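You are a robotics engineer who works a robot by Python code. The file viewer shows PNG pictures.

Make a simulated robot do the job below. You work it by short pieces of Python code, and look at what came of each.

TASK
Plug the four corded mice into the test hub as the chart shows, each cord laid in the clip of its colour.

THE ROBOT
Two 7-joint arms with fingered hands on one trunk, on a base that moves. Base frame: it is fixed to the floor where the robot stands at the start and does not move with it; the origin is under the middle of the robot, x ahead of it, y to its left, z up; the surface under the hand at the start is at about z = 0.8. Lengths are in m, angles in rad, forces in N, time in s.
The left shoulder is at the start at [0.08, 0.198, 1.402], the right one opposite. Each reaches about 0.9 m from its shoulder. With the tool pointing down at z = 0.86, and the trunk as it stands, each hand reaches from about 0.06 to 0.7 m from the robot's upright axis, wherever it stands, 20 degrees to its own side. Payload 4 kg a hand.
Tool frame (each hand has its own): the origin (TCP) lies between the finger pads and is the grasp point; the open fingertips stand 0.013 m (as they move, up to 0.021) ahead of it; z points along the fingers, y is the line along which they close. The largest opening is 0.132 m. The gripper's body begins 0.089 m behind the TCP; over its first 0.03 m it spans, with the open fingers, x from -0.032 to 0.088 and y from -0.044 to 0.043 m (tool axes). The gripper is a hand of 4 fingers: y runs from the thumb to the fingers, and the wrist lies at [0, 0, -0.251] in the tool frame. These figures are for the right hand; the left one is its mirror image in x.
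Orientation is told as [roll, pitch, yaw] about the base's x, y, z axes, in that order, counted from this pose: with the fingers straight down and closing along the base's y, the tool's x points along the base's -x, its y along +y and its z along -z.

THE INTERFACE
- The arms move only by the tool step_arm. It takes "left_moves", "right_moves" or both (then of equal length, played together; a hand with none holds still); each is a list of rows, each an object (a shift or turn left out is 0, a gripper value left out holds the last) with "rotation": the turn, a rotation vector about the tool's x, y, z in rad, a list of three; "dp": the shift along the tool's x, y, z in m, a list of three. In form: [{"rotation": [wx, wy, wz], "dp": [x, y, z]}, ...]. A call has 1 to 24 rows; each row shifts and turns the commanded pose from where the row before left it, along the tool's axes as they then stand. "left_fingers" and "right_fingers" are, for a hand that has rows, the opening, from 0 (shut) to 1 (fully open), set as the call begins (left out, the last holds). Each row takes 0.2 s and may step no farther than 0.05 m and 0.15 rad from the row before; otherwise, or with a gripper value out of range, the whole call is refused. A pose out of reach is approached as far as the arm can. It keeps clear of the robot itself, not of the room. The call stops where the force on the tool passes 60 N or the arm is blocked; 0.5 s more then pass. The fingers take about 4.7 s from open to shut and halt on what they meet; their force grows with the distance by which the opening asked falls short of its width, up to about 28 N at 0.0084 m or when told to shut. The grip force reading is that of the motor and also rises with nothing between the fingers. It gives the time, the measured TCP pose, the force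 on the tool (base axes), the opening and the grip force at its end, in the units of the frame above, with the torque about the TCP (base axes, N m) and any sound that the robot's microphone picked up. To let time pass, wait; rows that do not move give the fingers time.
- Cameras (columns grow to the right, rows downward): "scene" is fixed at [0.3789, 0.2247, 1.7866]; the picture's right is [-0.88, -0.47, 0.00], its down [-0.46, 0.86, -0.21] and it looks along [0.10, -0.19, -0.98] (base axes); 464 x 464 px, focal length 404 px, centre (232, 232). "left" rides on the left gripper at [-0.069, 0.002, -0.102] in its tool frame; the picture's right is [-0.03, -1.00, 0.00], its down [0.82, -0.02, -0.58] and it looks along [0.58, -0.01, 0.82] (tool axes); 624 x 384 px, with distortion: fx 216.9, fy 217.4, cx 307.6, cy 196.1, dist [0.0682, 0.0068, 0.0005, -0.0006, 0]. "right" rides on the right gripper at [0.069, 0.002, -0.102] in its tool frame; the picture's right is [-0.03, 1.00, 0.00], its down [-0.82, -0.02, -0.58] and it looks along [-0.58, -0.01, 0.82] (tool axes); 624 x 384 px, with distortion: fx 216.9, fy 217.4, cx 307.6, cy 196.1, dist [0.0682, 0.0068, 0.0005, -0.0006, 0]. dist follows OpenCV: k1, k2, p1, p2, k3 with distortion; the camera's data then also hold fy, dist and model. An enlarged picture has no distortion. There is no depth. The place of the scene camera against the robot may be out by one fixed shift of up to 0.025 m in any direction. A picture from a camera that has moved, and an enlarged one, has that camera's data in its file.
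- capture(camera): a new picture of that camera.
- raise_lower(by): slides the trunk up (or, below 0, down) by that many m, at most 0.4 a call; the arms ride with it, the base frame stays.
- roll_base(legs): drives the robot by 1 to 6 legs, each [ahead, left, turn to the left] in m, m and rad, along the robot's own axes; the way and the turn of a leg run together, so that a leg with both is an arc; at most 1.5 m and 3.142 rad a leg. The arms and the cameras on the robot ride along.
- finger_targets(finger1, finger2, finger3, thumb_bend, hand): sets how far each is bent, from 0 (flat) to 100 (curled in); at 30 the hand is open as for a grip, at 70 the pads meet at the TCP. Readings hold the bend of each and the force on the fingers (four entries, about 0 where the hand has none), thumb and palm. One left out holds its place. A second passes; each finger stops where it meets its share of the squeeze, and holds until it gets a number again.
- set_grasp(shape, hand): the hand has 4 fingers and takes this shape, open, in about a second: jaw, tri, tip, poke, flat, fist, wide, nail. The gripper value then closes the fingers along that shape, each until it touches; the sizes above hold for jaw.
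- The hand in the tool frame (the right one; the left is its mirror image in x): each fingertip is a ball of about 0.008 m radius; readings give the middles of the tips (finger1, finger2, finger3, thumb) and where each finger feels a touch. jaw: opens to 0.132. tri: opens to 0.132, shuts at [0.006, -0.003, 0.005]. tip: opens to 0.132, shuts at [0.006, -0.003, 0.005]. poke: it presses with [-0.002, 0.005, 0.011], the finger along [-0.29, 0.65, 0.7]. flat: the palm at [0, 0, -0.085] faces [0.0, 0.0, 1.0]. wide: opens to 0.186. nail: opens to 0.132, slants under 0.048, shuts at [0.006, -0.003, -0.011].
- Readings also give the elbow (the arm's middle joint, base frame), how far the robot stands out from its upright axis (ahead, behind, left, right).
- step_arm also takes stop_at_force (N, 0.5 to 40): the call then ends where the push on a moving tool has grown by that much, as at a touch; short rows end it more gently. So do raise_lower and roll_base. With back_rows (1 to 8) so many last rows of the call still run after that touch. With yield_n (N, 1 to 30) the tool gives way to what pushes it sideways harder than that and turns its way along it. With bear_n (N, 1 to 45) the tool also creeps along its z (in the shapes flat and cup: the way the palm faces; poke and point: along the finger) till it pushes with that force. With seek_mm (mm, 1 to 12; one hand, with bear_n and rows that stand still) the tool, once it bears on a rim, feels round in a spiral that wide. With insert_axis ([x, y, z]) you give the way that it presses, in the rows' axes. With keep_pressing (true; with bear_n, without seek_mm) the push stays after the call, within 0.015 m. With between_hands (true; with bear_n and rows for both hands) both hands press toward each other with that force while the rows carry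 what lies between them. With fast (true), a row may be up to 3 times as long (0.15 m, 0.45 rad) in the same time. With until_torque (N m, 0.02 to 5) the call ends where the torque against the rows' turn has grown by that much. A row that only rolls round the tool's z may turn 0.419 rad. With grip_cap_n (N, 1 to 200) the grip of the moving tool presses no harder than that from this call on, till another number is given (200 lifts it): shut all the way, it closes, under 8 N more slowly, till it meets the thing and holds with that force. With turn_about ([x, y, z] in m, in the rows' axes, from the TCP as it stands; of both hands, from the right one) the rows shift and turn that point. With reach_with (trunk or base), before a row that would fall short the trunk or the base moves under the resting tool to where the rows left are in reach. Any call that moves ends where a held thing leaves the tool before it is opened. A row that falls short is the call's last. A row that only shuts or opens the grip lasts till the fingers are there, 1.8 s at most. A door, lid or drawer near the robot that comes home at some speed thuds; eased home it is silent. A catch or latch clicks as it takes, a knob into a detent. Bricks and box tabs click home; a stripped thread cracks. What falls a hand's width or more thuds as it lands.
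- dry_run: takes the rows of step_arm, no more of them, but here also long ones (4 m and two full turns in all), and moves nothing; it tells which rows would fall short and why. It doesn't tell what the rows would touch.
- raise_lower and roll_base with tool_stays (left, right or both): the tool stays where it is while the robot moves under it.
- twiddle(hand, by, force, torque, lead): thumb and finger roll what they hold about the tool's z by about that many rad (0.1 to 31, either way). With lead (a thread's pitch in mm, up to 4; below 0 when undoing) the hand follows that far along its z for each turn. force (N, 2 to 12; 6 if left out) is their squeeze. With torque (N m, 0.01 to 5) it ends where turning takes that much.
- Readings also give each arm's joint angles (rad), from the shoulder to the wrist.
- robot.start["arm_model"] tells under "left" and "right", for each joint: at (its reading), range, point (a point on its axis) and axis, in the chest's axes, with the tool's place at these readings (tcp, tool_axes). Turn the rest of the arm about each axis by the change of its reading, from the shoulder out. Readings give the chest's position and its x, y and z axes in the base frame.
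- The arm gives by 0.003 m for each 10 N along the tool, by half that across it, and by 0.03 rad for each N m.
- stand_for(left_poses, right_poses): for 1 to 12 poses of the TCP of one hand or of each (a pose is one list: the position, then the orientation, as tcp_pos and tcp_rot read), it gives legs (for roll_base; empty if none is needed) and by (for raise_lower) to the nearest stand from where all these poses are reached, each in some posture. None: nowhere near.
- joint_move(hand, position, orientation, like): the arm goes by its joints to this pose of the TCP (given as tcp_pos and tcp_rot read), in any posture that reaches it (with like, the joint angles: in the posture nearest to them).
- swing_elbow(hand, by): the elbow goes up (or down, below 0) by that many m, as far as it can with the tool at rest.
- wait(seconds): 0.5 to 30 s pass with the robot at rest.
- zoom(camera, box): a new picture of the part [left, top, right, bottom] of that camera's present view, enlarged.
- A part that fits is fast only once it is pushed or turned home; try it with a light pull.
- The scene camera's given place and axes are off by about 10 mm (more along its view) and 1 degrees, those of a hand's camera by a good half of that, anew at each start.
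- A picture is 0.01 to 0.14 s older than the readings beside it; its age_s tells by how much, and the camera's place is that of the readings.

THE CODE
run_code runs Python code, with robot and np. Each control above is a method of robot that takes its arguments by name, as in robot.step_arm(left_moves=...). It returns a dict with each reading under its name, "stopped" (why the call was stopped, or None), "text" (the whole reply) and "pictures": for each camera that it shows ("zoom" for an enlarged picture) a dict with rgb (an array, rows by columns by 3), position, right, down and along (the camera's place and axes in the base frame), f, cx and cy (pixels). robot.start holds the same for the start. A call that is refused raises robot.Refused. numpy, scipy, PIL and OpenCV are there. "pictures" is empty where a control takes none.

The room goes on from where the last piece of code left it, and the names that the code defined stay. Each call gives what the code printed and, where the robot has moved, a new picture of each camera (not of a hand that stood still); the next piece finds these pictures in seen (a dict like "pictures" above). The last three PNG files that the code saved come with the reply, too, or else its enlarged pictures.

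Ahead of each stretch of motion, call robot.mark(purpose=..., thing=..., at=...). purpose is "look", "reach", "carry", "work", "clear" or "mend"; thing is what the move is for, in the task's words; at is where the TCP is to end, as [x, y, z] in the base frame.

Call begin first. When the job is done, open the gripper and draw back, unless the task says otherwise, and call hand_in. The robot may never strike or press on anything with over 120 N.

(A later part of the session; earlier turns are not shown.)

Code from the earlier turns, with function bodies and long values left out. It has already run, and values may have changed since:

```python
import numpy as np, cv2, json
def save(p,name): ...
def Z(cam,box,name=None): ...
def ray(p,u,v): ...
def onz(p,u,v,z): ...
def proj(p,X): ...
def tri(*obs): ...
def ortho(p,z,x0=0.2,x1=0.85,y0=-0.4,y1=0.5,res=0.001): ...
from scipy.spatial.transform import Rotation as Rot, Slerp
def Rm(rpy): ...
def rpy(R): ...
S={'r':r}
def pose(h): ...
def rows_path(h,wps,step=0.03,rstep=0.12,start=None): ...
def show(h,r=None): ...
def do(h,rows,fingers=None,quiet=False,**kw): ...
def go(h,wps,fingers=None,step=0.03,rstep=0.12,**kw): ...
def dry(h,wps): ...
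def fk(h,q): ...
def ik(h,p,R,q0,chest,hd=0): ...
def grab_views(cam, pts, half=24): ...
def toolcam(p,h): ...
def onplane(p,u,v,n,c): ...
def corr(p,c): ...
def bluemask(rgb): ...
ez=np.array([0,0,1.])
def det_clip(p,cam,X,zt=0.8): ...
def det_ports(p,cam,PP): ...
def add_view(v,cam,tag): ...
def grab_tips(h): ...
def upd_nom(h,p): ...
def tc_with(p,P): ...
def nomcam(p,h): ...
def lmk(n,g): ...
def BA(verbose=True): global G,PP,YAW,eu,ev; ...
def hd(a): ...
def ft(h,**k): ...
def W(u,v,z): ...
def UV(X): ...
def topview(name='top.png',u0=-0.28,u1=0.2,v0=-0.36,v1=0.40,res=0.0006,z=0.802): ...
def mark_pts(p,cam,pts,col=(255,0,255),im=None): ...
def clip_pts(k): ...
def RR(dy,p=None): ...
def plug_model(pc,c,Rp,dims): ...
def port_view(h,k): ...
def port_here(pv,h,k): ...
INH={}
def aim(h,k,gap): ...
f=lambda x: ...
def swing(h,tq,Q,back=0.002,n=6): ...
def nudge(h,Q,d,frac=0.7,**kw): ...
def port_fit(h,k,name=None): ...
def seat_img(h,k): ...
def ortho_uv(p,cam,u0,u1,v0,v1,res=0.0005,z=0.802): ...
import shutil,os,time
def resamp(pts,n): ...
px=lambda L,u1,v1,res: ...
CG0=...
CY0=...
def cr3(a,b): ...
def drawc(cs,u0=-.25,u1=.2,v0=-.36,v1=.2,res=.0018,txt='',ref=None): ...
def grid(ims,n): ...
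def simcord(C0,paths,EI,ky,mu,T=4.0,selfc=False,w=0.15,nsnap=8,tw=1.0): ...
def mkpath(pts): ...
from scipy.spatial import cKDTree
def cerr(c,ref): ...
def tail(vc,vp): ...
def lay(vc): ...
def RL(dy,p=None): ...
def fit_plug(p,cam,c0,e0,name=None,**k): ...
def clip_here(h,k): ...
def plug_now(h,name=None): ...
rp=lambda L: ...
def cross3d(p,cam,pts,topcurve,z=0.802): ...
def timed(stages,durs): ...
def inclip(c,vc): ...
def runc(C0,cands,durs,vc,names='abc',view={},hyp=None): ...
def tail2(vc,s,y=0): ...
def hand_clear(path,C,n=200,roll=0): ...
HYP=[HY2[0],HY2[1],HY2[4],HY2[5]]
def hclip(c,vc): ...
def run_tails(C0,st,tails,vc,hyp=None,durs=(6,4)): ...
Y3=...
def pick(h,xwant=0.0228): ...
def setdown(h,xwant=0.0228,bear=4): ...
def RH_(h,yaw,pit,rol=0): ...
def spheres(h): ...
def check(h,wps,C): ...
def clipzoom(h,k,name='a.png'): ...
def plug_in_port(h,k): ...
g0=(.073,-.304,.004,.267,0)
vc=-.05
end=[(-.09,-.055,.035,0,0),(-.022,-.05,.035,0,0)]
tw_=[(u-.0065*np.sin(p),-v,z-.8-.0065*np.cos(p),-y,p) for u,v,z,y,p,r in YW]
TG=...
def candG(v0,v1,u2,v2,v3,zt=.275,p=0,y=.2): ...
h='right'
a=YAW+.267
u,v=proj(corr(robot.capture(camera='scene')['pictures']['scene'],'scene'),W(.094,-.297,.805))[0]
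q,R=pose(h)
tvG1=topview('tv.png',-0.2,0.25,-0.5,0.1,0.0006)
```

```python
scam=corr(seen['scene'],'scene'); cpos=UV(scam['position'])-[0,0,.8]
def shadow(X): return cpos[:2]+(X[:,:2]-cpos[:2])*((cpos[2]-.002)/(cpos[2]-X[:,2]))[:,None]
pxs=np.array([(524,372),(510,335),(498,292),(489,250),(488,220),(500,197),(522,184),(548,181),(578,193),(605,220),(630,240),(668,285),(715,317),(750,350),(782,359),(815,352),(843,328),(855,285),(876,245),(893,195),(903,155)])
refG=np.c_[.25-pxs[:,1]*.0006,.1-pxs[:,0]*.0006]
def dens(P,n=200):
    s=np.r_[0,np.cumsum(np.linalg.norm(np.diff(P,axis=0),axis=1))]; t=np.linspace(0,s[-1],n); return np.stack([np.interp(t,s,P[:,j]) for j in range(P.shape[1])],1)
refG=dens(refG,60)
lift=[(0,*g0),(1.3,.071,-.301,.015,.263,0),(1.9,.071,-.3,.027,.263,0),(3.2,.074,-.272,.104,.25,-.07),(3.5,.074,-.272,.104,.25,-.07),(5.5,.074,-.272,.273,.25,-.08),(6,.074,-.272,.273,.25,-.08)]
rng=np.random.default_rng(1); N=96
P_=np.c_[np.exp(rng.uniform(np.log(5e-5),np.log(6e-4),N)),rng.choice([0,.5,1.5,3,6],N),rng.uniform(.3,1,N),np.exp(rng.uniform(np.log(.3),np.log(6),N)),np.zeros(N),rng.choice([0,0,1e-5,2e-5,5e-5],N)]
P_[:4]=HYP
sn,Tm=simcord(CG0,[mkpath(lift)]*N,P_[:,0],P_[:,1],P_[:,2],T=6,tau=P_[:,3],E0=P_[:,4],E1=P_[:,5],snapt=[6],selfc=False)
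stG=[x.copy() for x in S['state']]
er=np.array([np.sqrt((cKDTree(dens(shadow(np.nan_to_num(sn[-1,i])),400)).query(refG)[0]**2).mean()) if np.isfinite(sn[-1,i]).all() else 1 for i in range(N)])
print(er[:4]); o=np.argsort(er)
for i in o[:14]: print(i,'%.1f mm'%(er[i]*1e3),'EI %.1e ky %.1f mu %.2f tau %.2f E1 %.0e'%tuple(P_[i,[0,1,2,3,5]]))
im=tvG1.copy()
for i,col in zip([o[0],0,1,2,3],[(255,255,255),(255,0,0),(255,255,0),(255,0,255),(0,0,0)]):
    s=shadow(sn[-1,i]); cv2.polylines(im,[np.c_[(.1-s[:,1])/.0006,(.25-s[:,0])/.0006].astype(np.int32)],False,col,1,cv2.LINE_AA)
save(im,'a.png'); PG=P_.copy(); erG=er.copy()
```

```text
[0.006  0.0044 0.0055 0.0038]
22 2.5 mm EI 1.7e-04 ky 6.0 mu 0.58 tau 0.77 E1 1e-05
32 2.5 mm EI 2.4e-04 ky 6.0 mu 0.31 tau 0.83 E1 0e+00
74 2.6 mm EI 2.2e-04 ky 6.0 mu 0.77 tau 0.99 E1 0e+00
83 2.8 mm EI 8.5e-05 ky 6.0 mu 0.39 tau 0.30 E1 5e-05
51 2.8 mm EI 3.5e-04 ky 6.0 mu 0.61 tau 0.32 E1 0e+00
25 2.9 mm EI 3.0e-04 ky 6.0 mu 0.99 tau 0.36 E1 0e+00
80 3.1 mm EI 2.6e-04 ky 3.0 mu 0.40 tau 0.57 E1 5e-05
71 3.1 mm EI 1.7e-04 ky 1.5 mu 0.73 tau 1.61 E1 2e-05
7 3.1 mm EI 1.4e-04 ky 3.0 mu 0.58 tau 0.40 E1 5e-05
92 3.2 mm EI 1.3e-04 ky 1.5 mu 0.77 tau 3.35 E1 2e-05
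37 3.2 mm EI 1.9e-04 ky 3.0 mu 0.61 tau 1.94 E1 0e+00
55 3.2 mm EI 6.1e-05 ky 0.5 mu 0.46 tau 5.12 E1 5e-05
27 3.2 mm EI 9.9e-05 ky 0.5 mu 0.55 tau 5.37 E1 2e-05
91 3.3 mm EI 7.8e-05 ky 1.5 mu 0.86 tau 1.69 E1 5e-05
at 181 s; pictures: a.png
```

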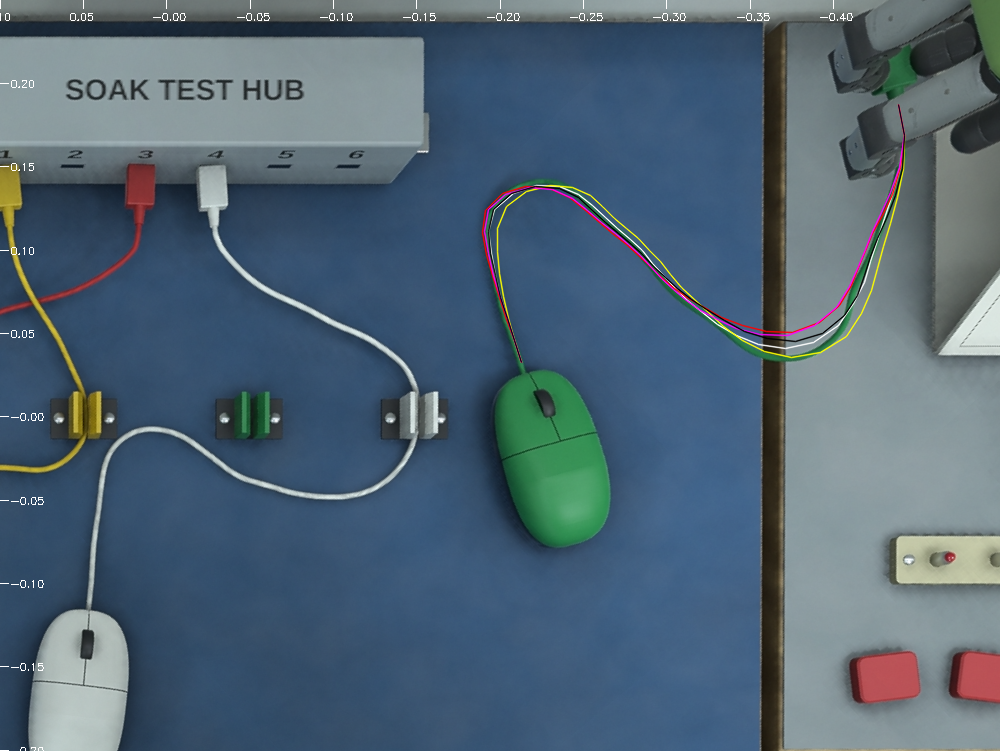

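```python
sel=[22,74,51,71,92]; HG=PG[sel]; st0=[x[sel] for x in stG]
def runs(st,cands,durs,names='abc',view=None,hyp=None):
    hyp=HG if hyp is None else hyp; ns=len(durs); paths=[timed(c,durs) for c in cands for _ in hyp]; P_=np.concatenate([hyp]*len(cands)); n=len(hyp)
    sn,Tm=simcord(CG0,paths,P_[:,0],P_[:,1],P_[:,2],T=sum(durs),tau=P_[:,3],E0=P_[:,4],E1=P_[:,5],snapt=list(np.cumsum(durs)),selfc=True,state=[np.concatenate([a]*len(cands)) for a in st])
    for ci in range(len(cands)):
        out=[]
        for j in range(n):
            X=dens(sn[-1,ci*n+j],400); i=np.argmax(X[:,0]<0); out.append('%s|v%.0f z%.0f zm%.0f T%.2f'%(inclip(sn[-1,ci*n+j],vc),X[i,1]*1e3,X[i,2]*1e3,X[:250,2].max()*1e3,Tm[ci*n+j,0]))
        print(ci,out)
    return sn
def drawr(sn,ci,name,n=5,view=dict(u0=-.3,u1=.16,v0=-.3,v1=.02,res=.002)):
    ns=len(sn); save(grid([drawc([sn[k,ci*n+j]],txt='c%d h%d %s'%(ci,j,inclip(sn[k,ci*n+j],vc)),**view) for j in range(n) for k in range(ns)],ns),name)
gs=(.074,-.272,.273,.25,-.08)
def c2(v1,u2,v2,v2b,v3,y=.2): return [[gs,(-.02,v1,.27,y,-.08),(u2,v2,.25,y,-.08)],[(u2,v2b,.08,y,-.08)],[(u2+.05,v3,.05,y*.5,-.05)]+end]+TG
prm=[(-.18,-.255,-.17,-.17,-.07),(-.18,-.255,-.155,-.155,-.07),(-.18,-.255,-.14,-.14,-.07),(-.15,-.255,-.13,-.19,-.07),(-.15,-.255,-.13,-.22,-.12),(-.18,-.235,-.16,-.16,-.07),(-.18,-.275,-.16,-.16,-.07),(-.18,-.255,-.16,-.16,-.12)]
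t0=time.time(); snA=runs(st0,[c2(*p) for p in prm],(3.8,2.6,4,8,7,6)); print(time.time()-t0)
drawr(snA,1,'a.png'); drawr(snA,3,'b.png')
```

```text
0 ['out|v-195 z61 zm81 T0.10', 'out|v-195 z67 zm83 T0.12', 'out|v-202 z76 zm87 T0.12', 'out|v-173 z15 zm57 T0.12', 'out|v-166 z9 zm35 T0.12']
1 ['out|v-161 z44 zm70 T0.10', 'out|v-179 z66 zm81 T0.12', 'out|v-194 z77 zm87 T0.12', 'out|v-165 z10 zm33 T0.12', 'out|v-166 z6 zm22 T0.12']
2 ['out|v-127 z12 zm21 T0.10', 'out|v-154 z52 zm70 T0.12', 'out|v-186 z78 zm87 T0.12', 'out|v-163 z8 zm22 T0.12', 'out|v-166 z6 zm21 T0.12']
3 ['out|v-122 z11 zm18 T0.10', 'out|v-128 z18 zm25 T0.12', 'out|v-176 z77 zm86 T0.13', 'out|v-163 z7 zm20 T0.13', 'out|v-166 z6 zm21 T0.12']
4 ['out|v-127 z14 zm22 T0.10', 'out|v-145 z44 zm61 T0.12', 'out|v-177 z77 zm86 T0.13', 'out|v-163 z8 zm23 T0.13', 'out|v-167 z6 zm23 T0.12']
5 ['out|v-183 z37 zm75 T0.08', 'out|v-193 z55 zm84 T0.10', 'out|v-198 z67 zm88 T0.11', 'out|v-172 z8 zm45 T0.10', 'out|v-170 z8 zm38 T0.10']
6 ['out|v-163 z61 zm71 T0.12', 'out|v-170 z71 zm76 T0.14', 'out|v-193 z80 zm83 T0.14', 'out|v-150 z10 zm25 T0.15', 'out|v-165 z7 zm18 T0.15']
7 ['out|v-176 z49 zm77 T0.10', 'out|v-190 z68 zm84 T0.12', 'out|v-198 z78 zm87 T0.12', 'out|v-169 z9 zm42 T0.12', 'out|v-169 z7 zm30 T0.12']
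60.36514234542847
at 181 s; pictures: a.png, b.png
```

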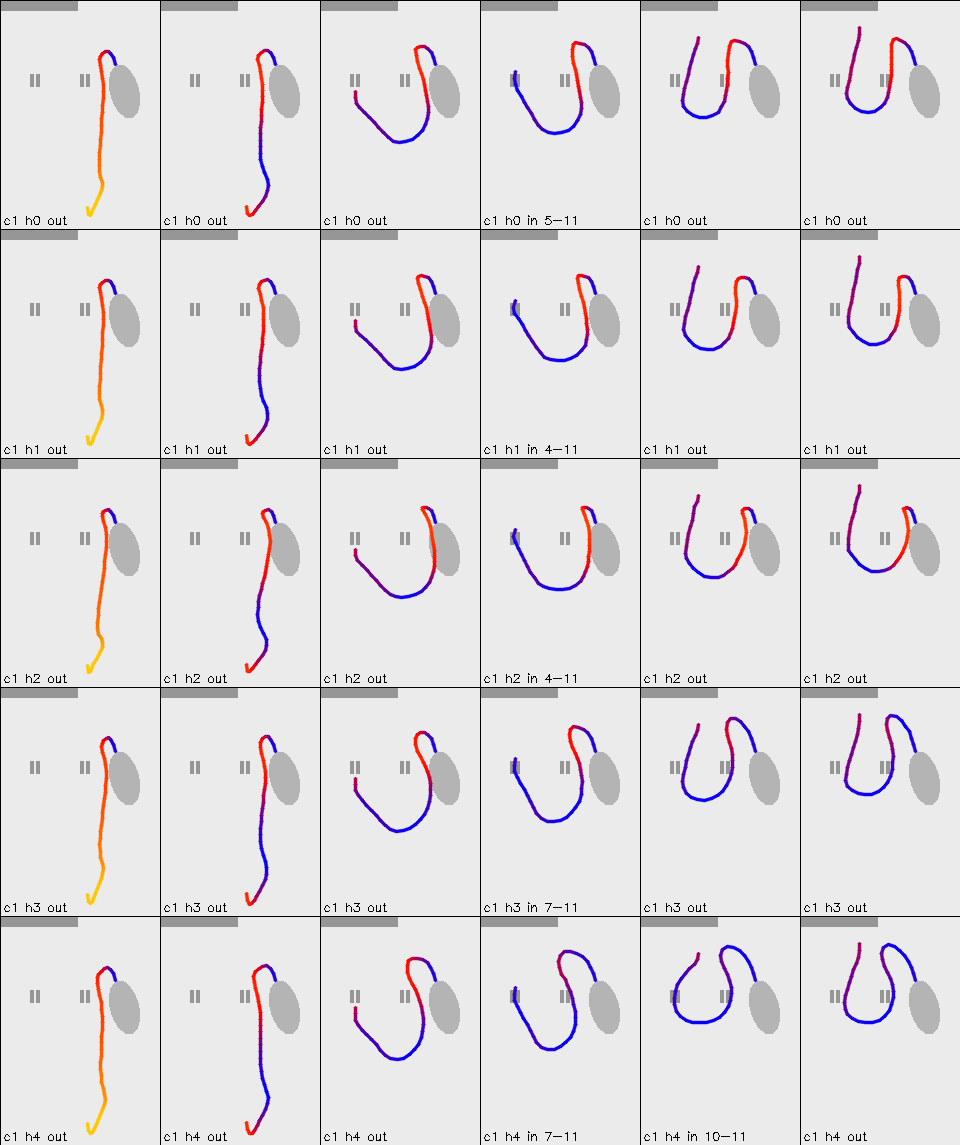

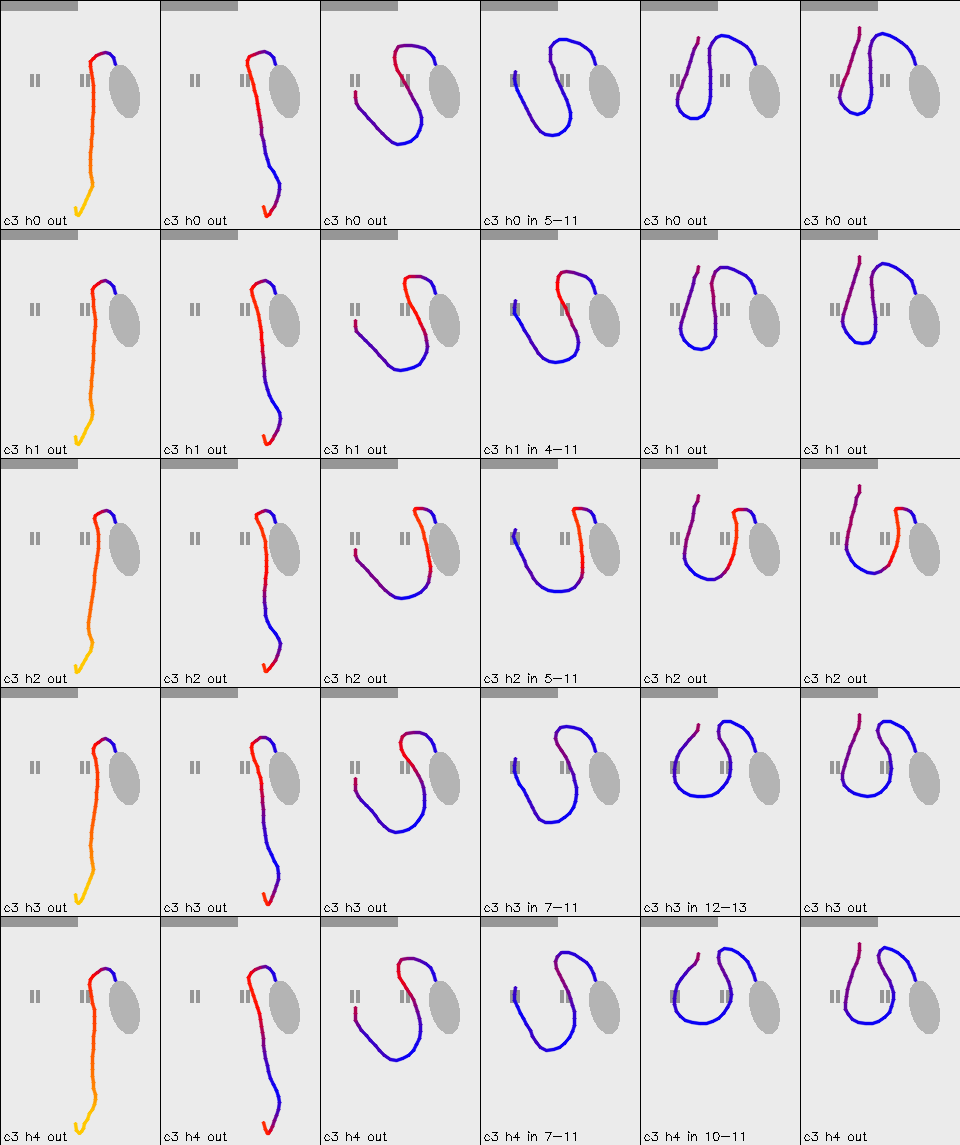

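```python
o=np.argsort(erG)[:48]; Pk=PG[o]
twy=[(u,-v,z,-y,p) for u,v,z,y,p in tw_]
YC=Y3[:2]+[[(-.022,.05,.022,0,0),(-.022,.05,.022,0,0),(-.022,.05,.028,0,0),(.017,.05,.026,.1,.04),(.017,.05,.0105,.26,.04)],twy[:8],twy[8:]+[(.093,.1,.0315,0,0),(.105,.1,.0315,0,0)]]
durs=(5,4,10,8,10); t0=time.time()
snY,Tm=simcord(CY0,[timed(YC,durs)]*len(o),Pk[:,0],Pk[:,1],Pk[:,2],T=sum(durs),tau=Pk[:,3],E0=Pk[:,4],E1=Pk[:,5],snapt=list(np.cumsum(durs)))
pxs=np.array([(135,267),(160,252),(195,243),(235,248),(258,270),(267,305),(272,355),(290,400),(320,430),(370,457),(420,467),(470,469),(505,455)])
refY=dens(np.c_[.25-pxs[:,1]*.0006,.36-pxs[:,0]*.0006],50)
erY=np.array([np.sqrt((cKDTree(dens(shadow(np.nan_to_num(snY[-1,i])),400)).query(refY)[0]**2).mean()) for i in range(len(o))])
for j in np.argsort(erY+2*erG[o]): i=o[j]; print(i,'G %.1f Y %.1f'%(erG[i]*1e3,erY[j]*1e3),'EI %.1e ky %.1f mu %.2f tau %.2f E1 %.0e'%tuple(PG[i,[0,1,2,3,5]]),[inclip(snY[k,j],.05) for k in(2,3,4)])
print(time.time()-t0)
```

```text
83 G 2.8 Y 1.9 EI 8.5e-05 ky 6.0 mu 0.39 tau 0.30 E1 5e-05 ['in 10-11', 'in 3-8', 'in 8-12']
55 G 3.2 Y 2.1 EI 6.1e-05 ky 0.5 mu 0.46 tau 5.12 E1 5e-05 ['in 10-11', 'in 2-5', 'in 5-10']
7 G 3.1 Y 2.6 EI 1.4e-04 ky 3.0 mu 0.58 tau 0.40 E1 5e-05 ['in 10-11', 'in 4-9', 'in 14-18']
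37 G 3.2 Y 2.5 EI 1.9e-04 ky 3.0 mu 0.61 tau 1.94 E1 0e+00 ['in 9-11', 'in 4-10', 'in 13-16']
28 G 3.3 Y 2.4 EI 7.5e-05 ky 0.0 mu 0.75 tau 2.87 E1 5e-05 ['in 10-11', 'in 3-7', 'in 6-11']
27 G 3.2 Y 2.6 EI 9.9e-05 ky 0.5 mu 0.55 tau 5.37 E1 2e-05 ['in 10-11', 'in 3-6', 'in 8-13']
91 G 3.3 Y 2.8 EI 7.8e-05 ky 1.5 mu 0.86 tau 1.69 E1 5e-05 ['in 10-11', 'in 4-8', 'in 8-13']
71 G 3.1 Y 3.3 EI 1.7e-04 ky 1.5 mu 0.73 tau 1.61 E1 2e-05 ['in 9-11', 'in 4-10', 'in 18-21']
92 G 3.2 Y 3.1 EI 1.3e-04 ky 1.5 mu 0.77 tau 3.35 E1 2e-05 ['in 10-11', 'in 3-8', 'in 14-18']
21 G 3.6 Y 2.4 EI 1.0e-04 ky 1.5 mu 0.52 tau 4.25 E1 1e-05 ['in 9-11', 'in 3-7', 'in 9-13']
63 G 3.7 Y 2.9 EI 3.0e-04 ky 0.5 mu 0.50 tau 1.34 E1 1e-05 ['in 9-11', 'in 5-10', 'in 12-16']
12 G 3.8 Y 2.7 EI 1.1e-04 ky 6.0 mu 0.43 tau 1.09 E1 1e-05 ['in 9-11', 'in 4-9', 'in 11-15']
45 G 4.1 Y 2.2 EI 1.8e-04 ky 3.0 mu 0.72 tau 3.37 E1 1e-05 ['in 9-11', 'in 3-8', 'in 13-16']
5 G 4.2 Y 2.0 EI 1.4e-04 ky 0.5 mu 0.40 tau 0.66 E1 5e-05 ['in 10-11', 'in 3-7', 'in 5-9']
95 G 4.2 Y 2.1 EI 1.4e-04 ky 0.0 mu 0.32 tau 3.55 E1 5e-05 ['in 10-11', 'in 2-6', 'in 7-12']
31 G 4.3 Y 2.2 EI 6.7e-05 ky 0.0 mu 0.65 tau 0.96 E1 5e-05 ['in 10-11', 'in 3-7', 'in 4-9']
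3 G 3.8 Y 3.2 EI 1.5e-04 ky 0.0 mu 0.60 tau 2.00 E1 2e-05 ['in 9-11', 'in 5-9', 'in 9-13']
40 G 4.2 Y 2.6 EI 2.5e-04 ky 0.0 mu 0.31 tau 1.21 E1 2e-05 ['in 9-11', 'in 4-9', 'in 6-10']
88 G 4.4 Y 2.1 EI 1.3e-04 ky 1.5 mu 0.62 tau 0.37 E1 5e-05 ['in 10-11', 'in 4-8', 'in 6-11']
67 G 3.5 Y 4.0 EI 2.4e-04 ky 0.5 mu 0.97 tau 1.18 E1 2e-05 ['in 9-11', 'in 7-13', 'in 18-22']
87 G 4.5 Y 2.1 EI 7.5e-05 ky 1.5 mu 0.68 tau 0.34 E1 5e-05 ['in 10-11', 'in 3-7', 'in 5-9']
93 G 4.4 Y 2.4 EI 5.1e-05 ky 0.5 mu 0.89 tau 0.67 E1 5e-05 ['in 10-11', 'in 4-8', 'in 5-9']
29 G 4.2 Y 3.0 EI 5.6e-04 ky 0.5 mu 0.57 tau 0.83 E1 0e+00 ['in 9-11', 'in 8-13', 'in 13-17']
30 G 4.7 Y 2.1 EI 1.8e-04 ky 0.5 mu 0.57 tau 0.45 E1 5e-05 ['in 10-11', 'in 4-8', 'in 5-10']
43 G 4.7 Y 2.3 EI 9.5e-05 ky 1.5 mu 0.48 tau 1.90 E1 2e-05 ['in 9-11', 'in 4-8', 'in 8-12']
10 G 4.1 Y 3.4 EI 3.3e-04 ky 0.0 mu 0.39 tau 1.85 E1 0e+00 ['in 9-11', 'in 4-8', 'in 9-14']
14 G 5.0 Y 2.0 EI 1.1e-04 ky 0.5 mu 0.46 tau 0.48 E1 5e-05 ['in 10-11', 'in 3-7', 'in 4-8']
46 G 3.5 Y 5.1 EI 1.8e-04 ky 1.5 mu 0.86 tau 3.17 E1 0e+00 ['in 9-11', 'in 4-8', 'in 19-21']
42 G 3.5 Y 5.3 EI 2.2e-04 ky 0.0 mu 1.00 tau 1.99 E1 1e-05 ['in 9-11', 'in 7-12', 'in 18-21']
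56 G 4.0 Y 4.5 EI 4.2e-04 ky 0.5 mu 0.69 tau 0.85 E1 0e+00 ['in 8-11', 'in 12-17', 'in 18-21']
64 G 3.6 Y 5.7 EI 4.0e-04 ky 1.5 mu 0.85 tau 1.07 E1 0e+00 ['in 9-11', 'in 12-17', 'out']
22 G 2.5 Y 7.9 EI 1.7e-04 ky 6.0 mu 0.58 tau 0.77 E1 1e-05 ['in 9-11', 'in 4-11', 'out']
62 G 3.8 Y 5.8 EI 2.5e-04 ky 0.0 mu 0.72 tau 1.59 E1 0e+00 ['in 8-11', 'in 8-13', 'in 17-21']
32 G 2.5 Y 8.8 EI 2.4e-04 ky 6.0 mu 0.31 tau 0.83 E1 0e+00 ['in 8-11', 'in 4-10', 'out']
1 G 4.4 Y 5.1 EI 2.6e-04 ky 1.5 mu 1.00 tau 2.00 E1 2e-05 ['in 9-11', 'in 4-10', 'out']
80 G 3.1 Y 9.0 EI 2.6e-04 ky 3.0 mu 0.40 tau 0.57 E1 5e-05 ['in 10-11', 'in 3-9', 'out']
74 G 2.6 Y 10.1 EI 2.2e-04 ky 6.0 mu 0.77 tau 0.99 E1 0e+00 ['in 8-11', 'in 5-11', 'out']
44 G 4.6 Y 6.7 EI 4.0e-04 ky 1.5 mu 0.89 tau 0.33 E1 2e-05 ['in 10-11', 'in 11-18', 'out']
73 G 4.6 Y 7.7 EI 1.4e-04 ky 6.0 mu 0.43 tau 0.63 E1 0e+00 ['in 9-11', 'in 6-12', 'out']
34 G 3.6 Y 9.9 EI 2.3e-04 ky 6.0 mu 0.98 tau 1.05 E1 2e-05 ['in 9-11', 'in 4-10', 'out']
79 G 3.4 Y 11.9 EI 4.5e-04 ky 3.0 mu 0.66 tau 0.35 E1 1e-05 ['in 10-11', 'in 13-19', 'out']
25 G 2.9 Y 13.4 EI 3.0e-04 ky 6.0 mu 0.99 tau 0.36 E1 0e+00 ['in 10-11', 'in 14-20', 'out']
35 G 3.3 Y 12.8 EI 4.9e-04 ky 3.0 mu 0.50 tau 0.38 E1 0e+00 ['in 10-11', 'in 14-20', 'out']
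78 G 3.8 Y 12.5 EI 3.9e-04 ky 3.0 mu 0.41 tau 0.36 E1 0e+00 ['in 10-11', 'in 17-23', 'out']
51 G 2.8 Y 15.8 EI 3.5e-04 ky 6.0 mu 0.61 tau 0.32 E1 0e+00 ['in 11-11', 'out', 'out']
17 G 3.9 Y 13.7 EI 1.4e-04 ky 6.0 mu 0.98 tau 0.38 E1 1e-05 ['in 10-11', 'out', 'out']
20 G 5.1 Y 13.1 EI 3.2e-04 ky 6.0 mu 0.67 tau 1.20 E1 0e+00 ['in 9-11', 'in 4-10', 'out']
15 G 5.1 Y 13.9 EI 1.5e-04 ky 3.0 mu 0.89 tau 0.95 E1 0e+00 ['in 8-11', 'out', 'out']
79.29811263084412
at 181 s; pictures: none, as the robot has not moved
```

```python
sel=[83,55,7,37,27]; HG=PG[sel]; st0=[x[sel] for x in stG]
def c3(u2,v2,v2b,y=.2,y2=.2,u3=-.2,v3=-.07,u4=-.09,v4=-.055,y4=0): return [[gs,(-.02,-.17,.27,(y+.25)/2,-.08),(u2,v2,.25,y,-.08)],[(u2,v2b,.08,y,-.08)],[(u3,v3,.05,y2,-.05),(u4,v4,.035,y4,0),(-.022,-.05,.035,0,0)]]+TG
cs_=[c3(-.255,-.17,-.17),c3(-.255,-.15,-.15),c3(-.255,-.12,-.12),c3(-.22,-.06,-.06,u3=-.17,v3=-.05),c3(-.255,-.15,-.15,u3=-.15,v3=-.02,u4=-.07,v4=-.02,y4=-.3),c3(-.255,-.15,-.15,u3=-.1,v3=-.06,y2=.7,u4=-.04,v4=.0,y4=.5),c3(-.2,-.14,-.14,u3=-.14),c3(-.255,-.15,-.15,y=-.6,y2=-.6,y4=-.3)]
t0=time.time(); snA=runs(st0,cs_,(3.8,2.6,4,10,8,10)); print(time.time()-t0)
drawr(snA,1,'a.png'); drawr(snA,3,'b.png'); drawr(snA,6,'c.png')
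```

```text
0 ['out|v-151 z7 zm37 T0.08', 'out|v-150 z4 zm40 T0.10', 'out|v-155 z19 zm44 T0.10', 'out|v-180 z49 zm71 T0.12', 'out|v-167 z3 zm22 T0.10']
1 ['out|v-121 z2 zm42 T0.08', 'out|v-114 z2 zm23 T0.10', 'out|v-126 z2 zm40 T0.10', 'out|v-138 z10 zm15 T0.12', 'out|v-168 z5 zm25 T0.10']
2 ['out|v-121 z2 zm42 T0.09', 'out|v-114 z2 zm23 T0.10', 'out|v-124 z2 zm40 T0.10', 'out|v-133 z8 zm12 T0.13', 'out|v-127 z3 zm13 T0.11']
3 ['out|v-119 z2 zm42 T0.07', 'out|v-113 z3 zm21 T0.08', 'out|v-122 z2 zm41 T0.08', 'out|v-111 z5 zm14 T0.10', 'out|v-129 z3 zm18 T0.09']
4 ['out|v-119 z2 zm42 T0.08', 'out|v-111 z3 zm24 T0.10', 'out|v-123 z2 zm41 T0.10', 'out|v-131 z8 zm12 T0.12', 'out|v-130 z3 zm14 T0.10']
5 ['out|v-151 z7 zm37 T0.08', 'out|v-172 z2 zm17 T0.10', 'out|v-122 z2 zm41 T0.10', 'out|v-139 z13 zm22 T0.12', 'out|v-150 z4 zm26 T0.10']
6 ['out|v-156 z20 zm46 T0.06', 'out|v-150 z3 zm39 T0.07', 'out|v-156 z20 zm45 T0.07', 'out|v-171 z10 zm45 T0.08', 'out|v-169 z4 zm35 T0.07']
7 ['out|v-118 z2 zm43 T0.09', 'out|v-114 z2 zm25 T0.10', 'out|v-123 z2 zm40 T0.10', 'out|v-149 z17 zm21 T0.13', 'out|v-134 z3 zm13 T0.11']
82.56086134910583
at 181 s; pictures: a.png, b.png, c.png
```

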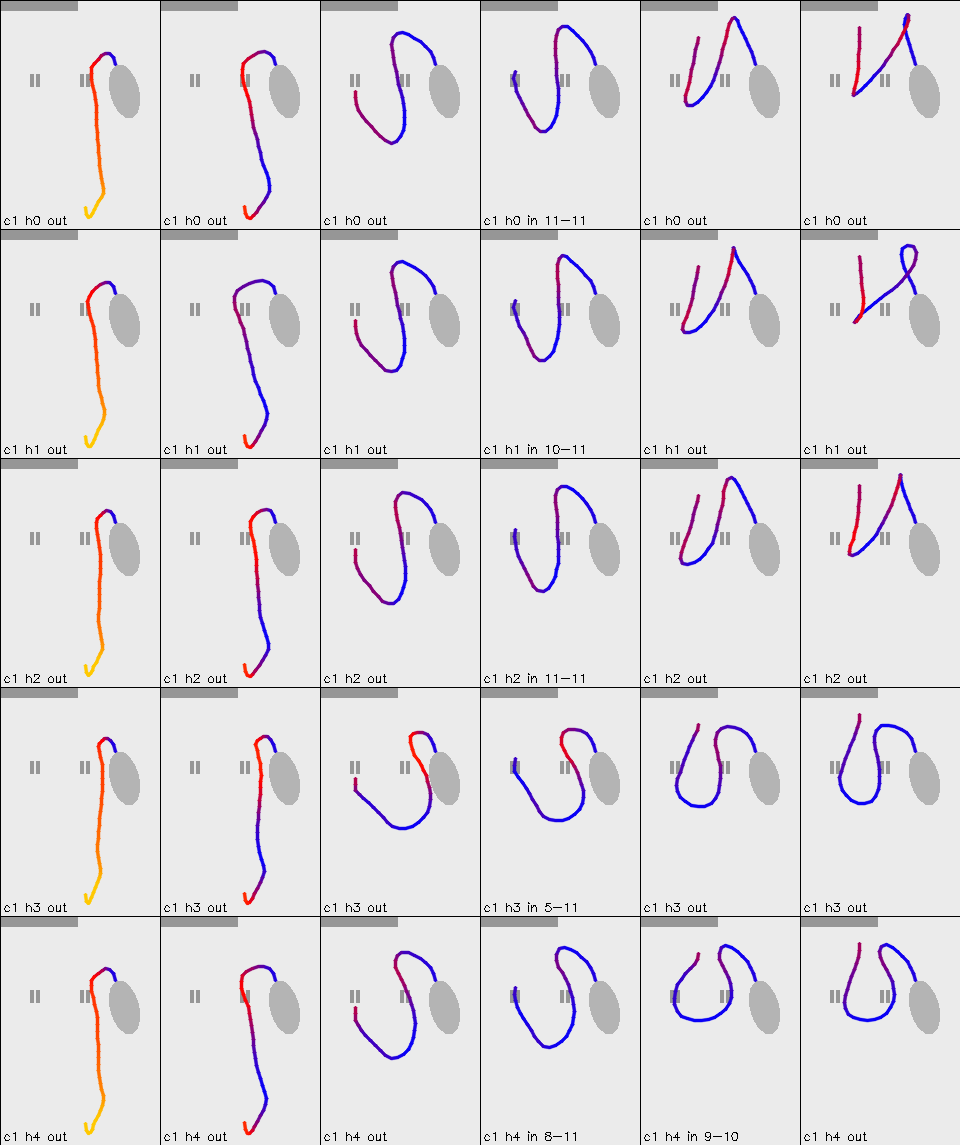

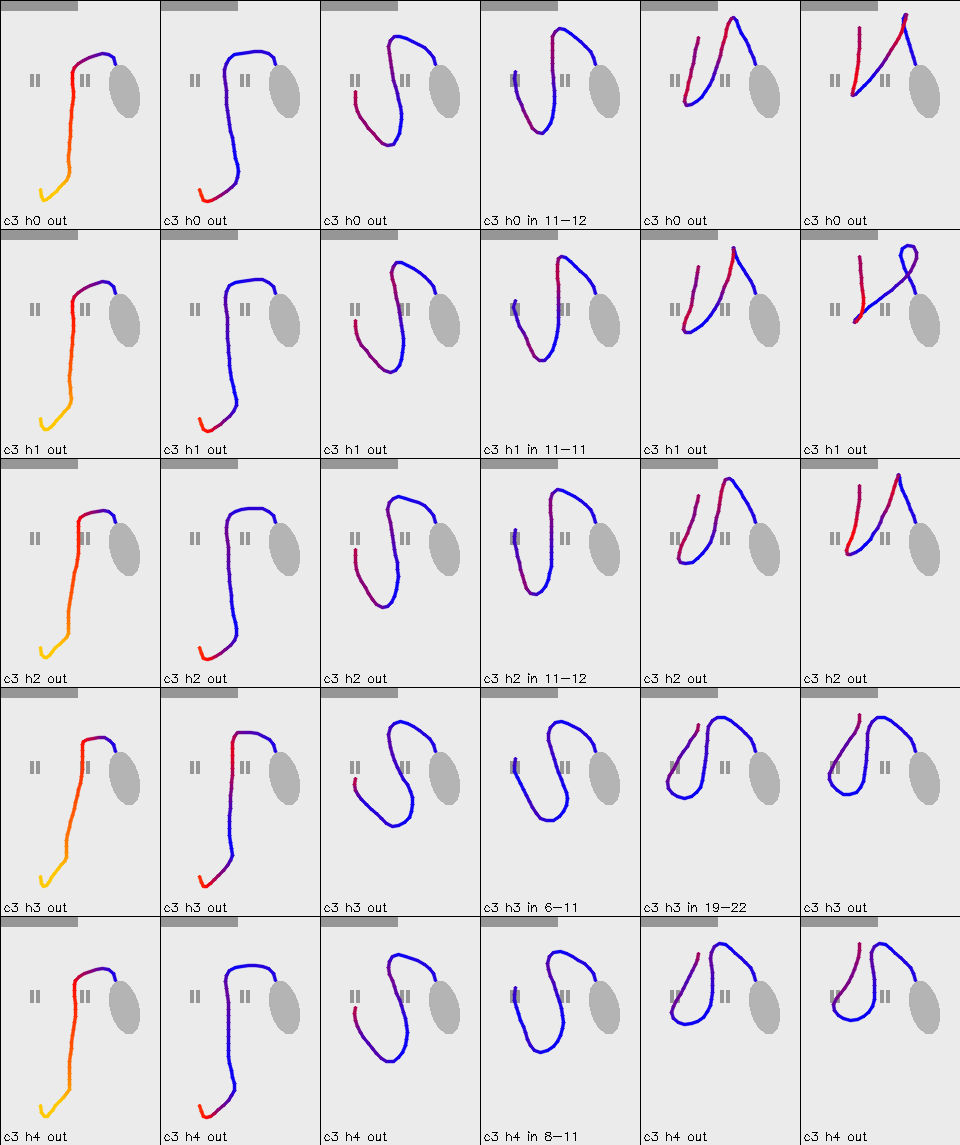

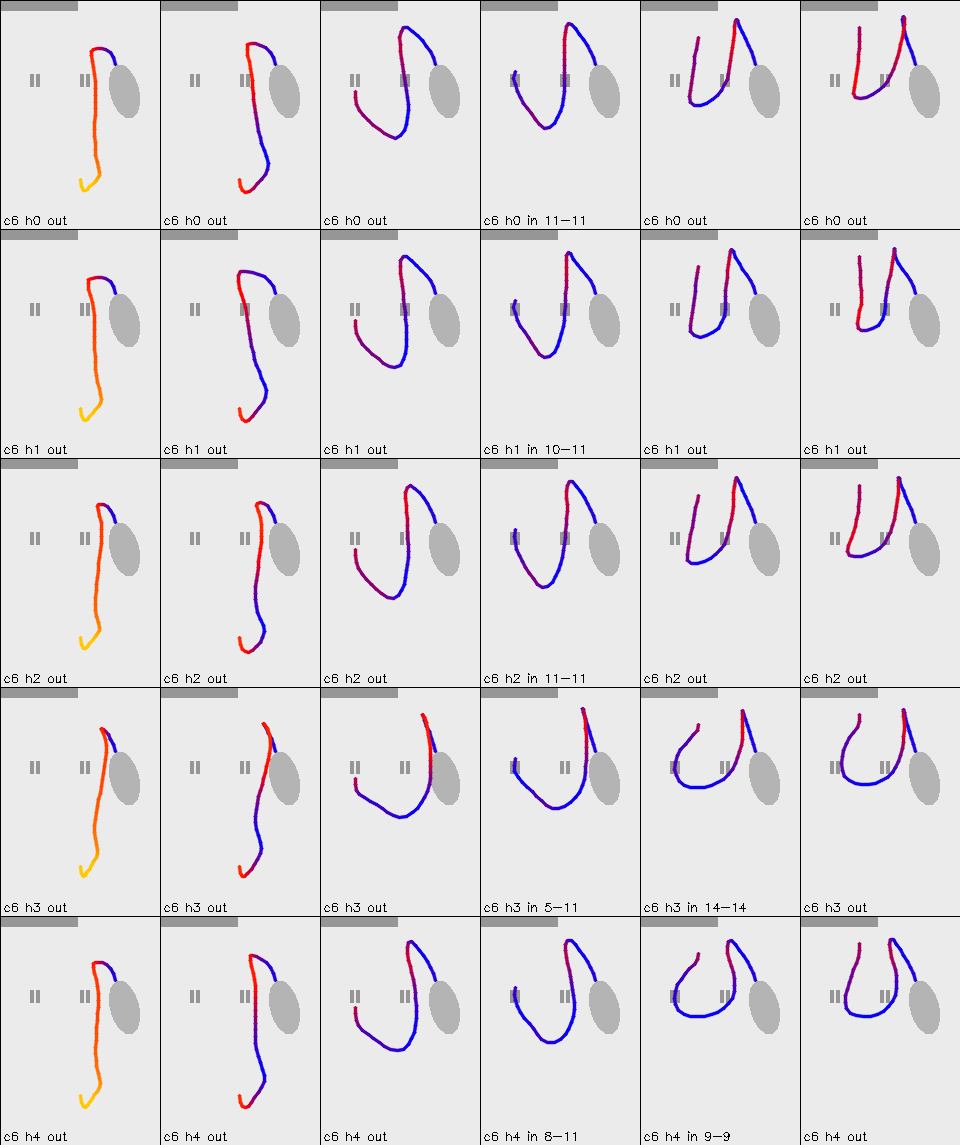

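```python
wps=[(W(.04,-.215,1.085),RH_(h,.24,0),.018),(W(-.03,-.172,1.08),RH_(h,.22,0),.021),(W(-.2,-.162,1.065),RH_(h,.2,0),.022),(W(-.25,-.162,1.057),RH_(h,.2,0),.013)]
t=robot.dry_run(right_moves=rows_path(h,wps))['text']; print(t)
if t.startswith('every row'):
    go(h,wps)
    tvG2=topview('tv.png',-0.35,0.2,-0.4,0.1,0.0006); _=plug_now(h,'a.png')
```

```text
every row is in reach
right fingertips at the last pose, as now bent (base frame): [[0.244, -0.059, 1.052], [0.28, -0.067, 1.051], [0.278, -0.094, 1.051], [0.241, -0.099, 1.052]]
t 185.4 stopped None
  tcp_pos [0.2592, -0.0805, 1.0581]
  tcp_rot [0.005, -0.002, -0.083]
  force [-0.1, 0.1, -0.2]
  moment [0.02, 0.0, 0.03]
  finger_gap 0.026
  grip_force 6.7
  bend [62.0, 65.0, 68.0, 63.0]
  finger forces [0.1, 6.3, 6.2, 0.0, 0.0, 0.0]
  fingertips [[0.0175, 0.0202, 0.0045], [-0.0186, 0.0144, 0.0059], [-0.0176, -0.0116, 0.0067], [0.0176, -0.02, 0.0053]]
  joint angles [-0.578, -1.159, 1.424, 1.784, 1.908, 2.8, 0.997]
  ['right_touch: [-, [-0.0191, 0.01, 0.007], [-0.0195, -0.0069, 0.0084], -]', "right joints allow a turn about the tool's z of: [1.92, -4.014]", 'chest position: [0.0017, 0.0005, 1.4211]']
plug [-0.2295 -0.1535  1.0475] rpy [ 0.0218 -0.0907  0.1914] tip [-0.2089 -0.1495  1.0494] in hand [-0.0221  0.0018  0.0109] res 0.08
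at 186 s; pictures: scene, right, tv.png, a.png
```

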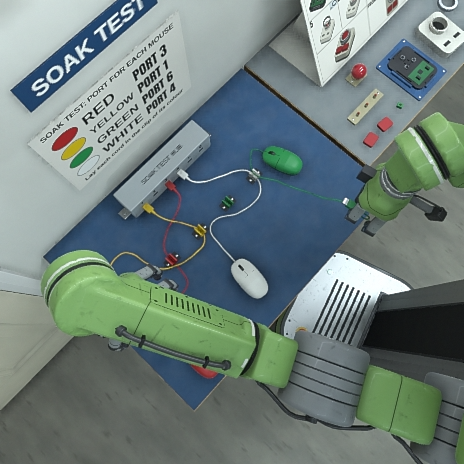

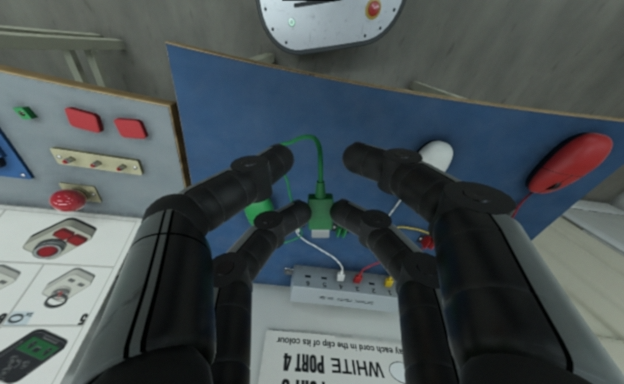

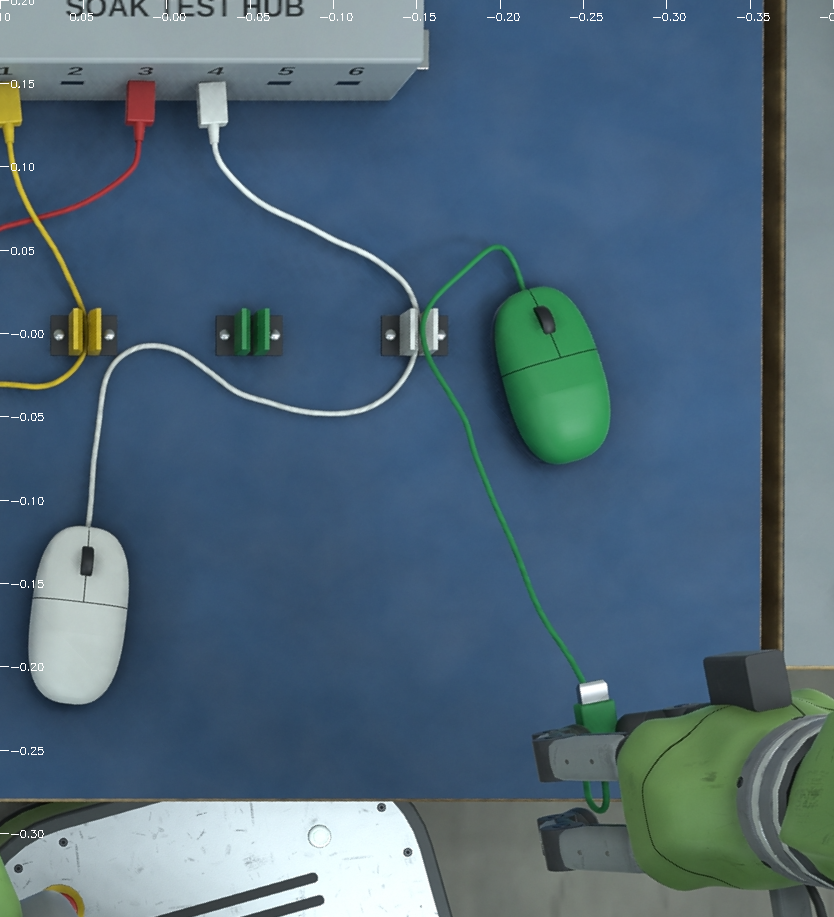

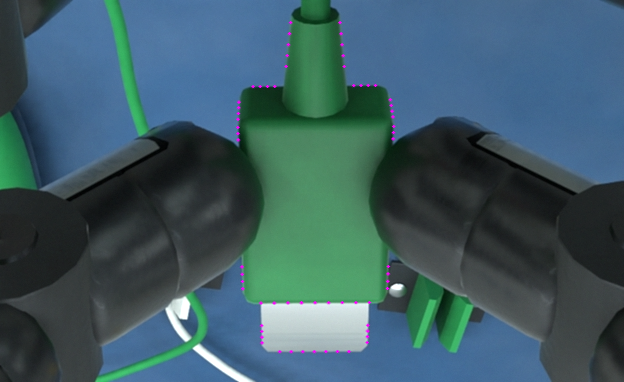

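```python
pxs=np.array([(524,288),(520,272),(512,256),(498,247),(482,254),(462,271),(441,291),(428,312),(424,338),(430,363),(446,392),(464,420),(477,463),(497,510),(517,556),(532,597),(548,628),(570,658),(582,680)])
refG2=dens(np.c_[.2-pxs[:,1]*.0006,.1-pxs[:,0]*.0006],60)
plf=robot.capture(camera='left')['pictures']['left']; pl=Z('left',[0,0,260,160],'b.png')
hist=lift+[(6.3,.074,-.272,.273,.25,-.08),(7.1,.042,-.213,.272,.24,-.08),(7.9,-.029,-.17,.268,.22,-.08),(9.5,-.2,-.159,.253,.2,-.09),(10.2,-.251,-.158,.2455,.19,-.09),(10.5,-.251,-.158,.2455,.19,-.09)]
def samp(N,rng): 
    lu=lambda a,b: np.exp(rng.uniform(np.log(a),np.log(b),N))
    return np.c_[lu(5e-5,5e-4),lu(.1,10),rng.uniform(.3,1,N),lu(.1,8),lu(1e-6,4e-5)*(rng.random(N)<.4),lu(3e-6,8e-5)*(rng.random(N)<.75),lu(.3,2)]
def simP(P_,path,T,snapt,C0=None,**k):
    paths=path if isinstance(path,list) else [path]*len(P_)
    return simcord(CG0 if C0 is None else C0,paths,P_[:,0],P_[:,1],P_[:,2],T=T,tau=P_[:,3],E0=P_[:,4],E1=P_[:,5],tw=P_[:,6][:,None],snapt=snapt,**k)
def serr(X,ref): return np.sqrt((cKDTree(dens(shadow(X),400)).query(ref)[0]**2).mean()) if np.isfinite(X).all() else 1
def pp(p): return 'EI %.1e ky %.1f mu %.2f tau %.2f E0 %.0e E1 %.0e tw %.2f'%tuple(p)
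t0=time.time(); PG=samp(240,np.random.default_rng(2))
sn,Tm=simP(PG,mkpath(hist),10.5,[6,10.5]); stG=[x.copy() for x in S['state']]
e1=np.array([serr(X,refG) for X in sn[0]]); e2=np.array([serr(X,refG2) for X in sn[1]]); o=np.argsort(e1+2*e2)
for i in o[:20]: print(i,'%.1f %.1f'%(e1[i]*1e3,e2[i]*1e3),pp(PG[i]))
im=tvG2.copy(); im2=pl['rgb'].copy()
for i,col in zip(o[:4],[(255,255,255),(255,0,0),(255,255,0),(255,0,255)]):
    s=shadow(sn[-1,i]); cv2.polylines(im,[np.c_[(.1-s[:,1])/.0006,(.2-s[:,0])/.0006].astype(np.int32)],False,col,1,cv2.LINE_AA)
    cv2.polylines(im2,[proj(corr(pl,'left'),np.array([W(*(p+[0,0,.8])) for p in sn[-1,i]])).astype(np.int32)],False,col,1,cv2.LINE_AA)
save(im,'a.png'); save(im2,'c.png'); print(time.time()-t0); print(sn[-1,o[0]].round(3)[:16])
```

```text
120 5.5 7.9 EI 6.1e-05 ky 5.6 mu 0.43 tau 5.75 E0 0e+00 E1 6e-06 tw 0.48
237 6.1 8.1 EI 8.8e-05 ky 1.1 mu 0.67 tau 0.12 E0 0e+00 E1 4e-05 tw 0.31
7 6.5 15.7 EI 5.7e-05 ky 0.2 mu 0.70 tau 5.75 E0 5e-06 E1 4e-06 tw 0.61
19 14.5 12.8 EI 7.7e-05 ky 0.4 mu 0.50 tau 0.20 E0 4e-05 E1 4e-05 tw 0.95
175 4.0 18.1 EI 7.1e-05 ky 0.8 mu 0.70 tau 5.43 E0 0e+00 E1 2e-05 tw 0.60
196 3.3 18.5 EI 5.5e-05 ky 4.5 mu 0.99 tau 3.32 E0 0e+00 E1 5e-05 tw 0.79
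47 5.7 18.1 EI 8.2e-05 ky 2.6 mu 0.78 tau 5.87 E0 0e+00 E1 0e+00 tw 0.33
0 4.5 19.8 EI 9.1e-05 ky 2.1 mu 0.92 tau 5.89 E0 0e+00 E1 5e-06 tw 0.39
60 6.5 19.1 EI 7.4e-05 ky 0.6 mu 0.85 tau 4.66 E0 1e-05 E1 0e+00 tw 0.60
20 3.6 20.6 EI 1.1e-04 ky 0.4 mu 0.78 tau 0.23 E0 3e-06 E1 8e-05 tw 0.44
198 4.0 20.8 EI 9.6e-05 ky 3.1 mu 0.58 tau 7.68 E0 6e-06 E1 9e-06 tw 0.79
191 3.6 21.2 EI 9.3e-05 ky 2.2 mu 0.34 tau 5.62 E0 0e+00 E1 8e-06 tw 0.57
8 5.3 20.9 EI 9.4e-05 ky 0.3 mu 0.30 tau 4.67 E0 0e+00 E1 3e-06 tw 0.51
28 8.7 19.3 EI 6.4e-05 ky 2.1 mu 0.35 tau 0.34 E0 4e-05 E1 7e-05 tw 0.49
233 5.0 21.9 EI 7.1e-05 ky 6.2 mu 0.46 tau 1.68 E0 0e+00 E1 1e-05 tw 0.80
228 3.6 22.6 EI 8.5e-05 ky 2.1 mu 0.84 tau 3.71 E0 0e+00 E1 2e-05 tw 0.59
230 8.5 20.3 EI 7.4e-05 ky 0.1 mu 0.46 tau 2.53 E0 2e-05 E1 2e-05 tw 0.47
194 3.7 23.2 EI 6.0e-05 ky 0.2 mu 0.47 tau 7.11 E0 0e+00 E1 6e-05 tw 0.84
153 16.6 16.9 EI 1.1e-04 ky 0.3 mu 0.71 tau 0.55 E0 0e+00 E1 7e-06 tw 0.31
57 25.0 13.2 EI 2.9e-04 ky 0.2 mu 0.86 tau 0.18 E0 0e+00 E1 0e+00 tw 0.30
86.74804973602295
[[ 0.031 -0.211  0.006]
 [ 0.044 -0.207  0.006]
 [ 0.052 -0.197  0.011]
 [ 0.052 -0.185  0.018]
 [ 0.046 -0.174  0.025]
 [ 0.038 -0.164  0.03 ]
 [ 0.03  -0.155  0.035]
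 [ 0.02  -0.147  0.041]
 [ 0.009 -0.144  0.048]
 [-0.003 -0.145  0.055]
 [-0.015 -0.148  0.06 ]
 [-0.028 -0.152  0.063]
 [-0.041 -0.156  0.066]
 [-0.054 -0.16   0.069]
 [-0.067 -0.162  0.073]
 [-0.08  -0.163  0.077]]
at 186 s; pictures: b.png, a.png, c.png
```

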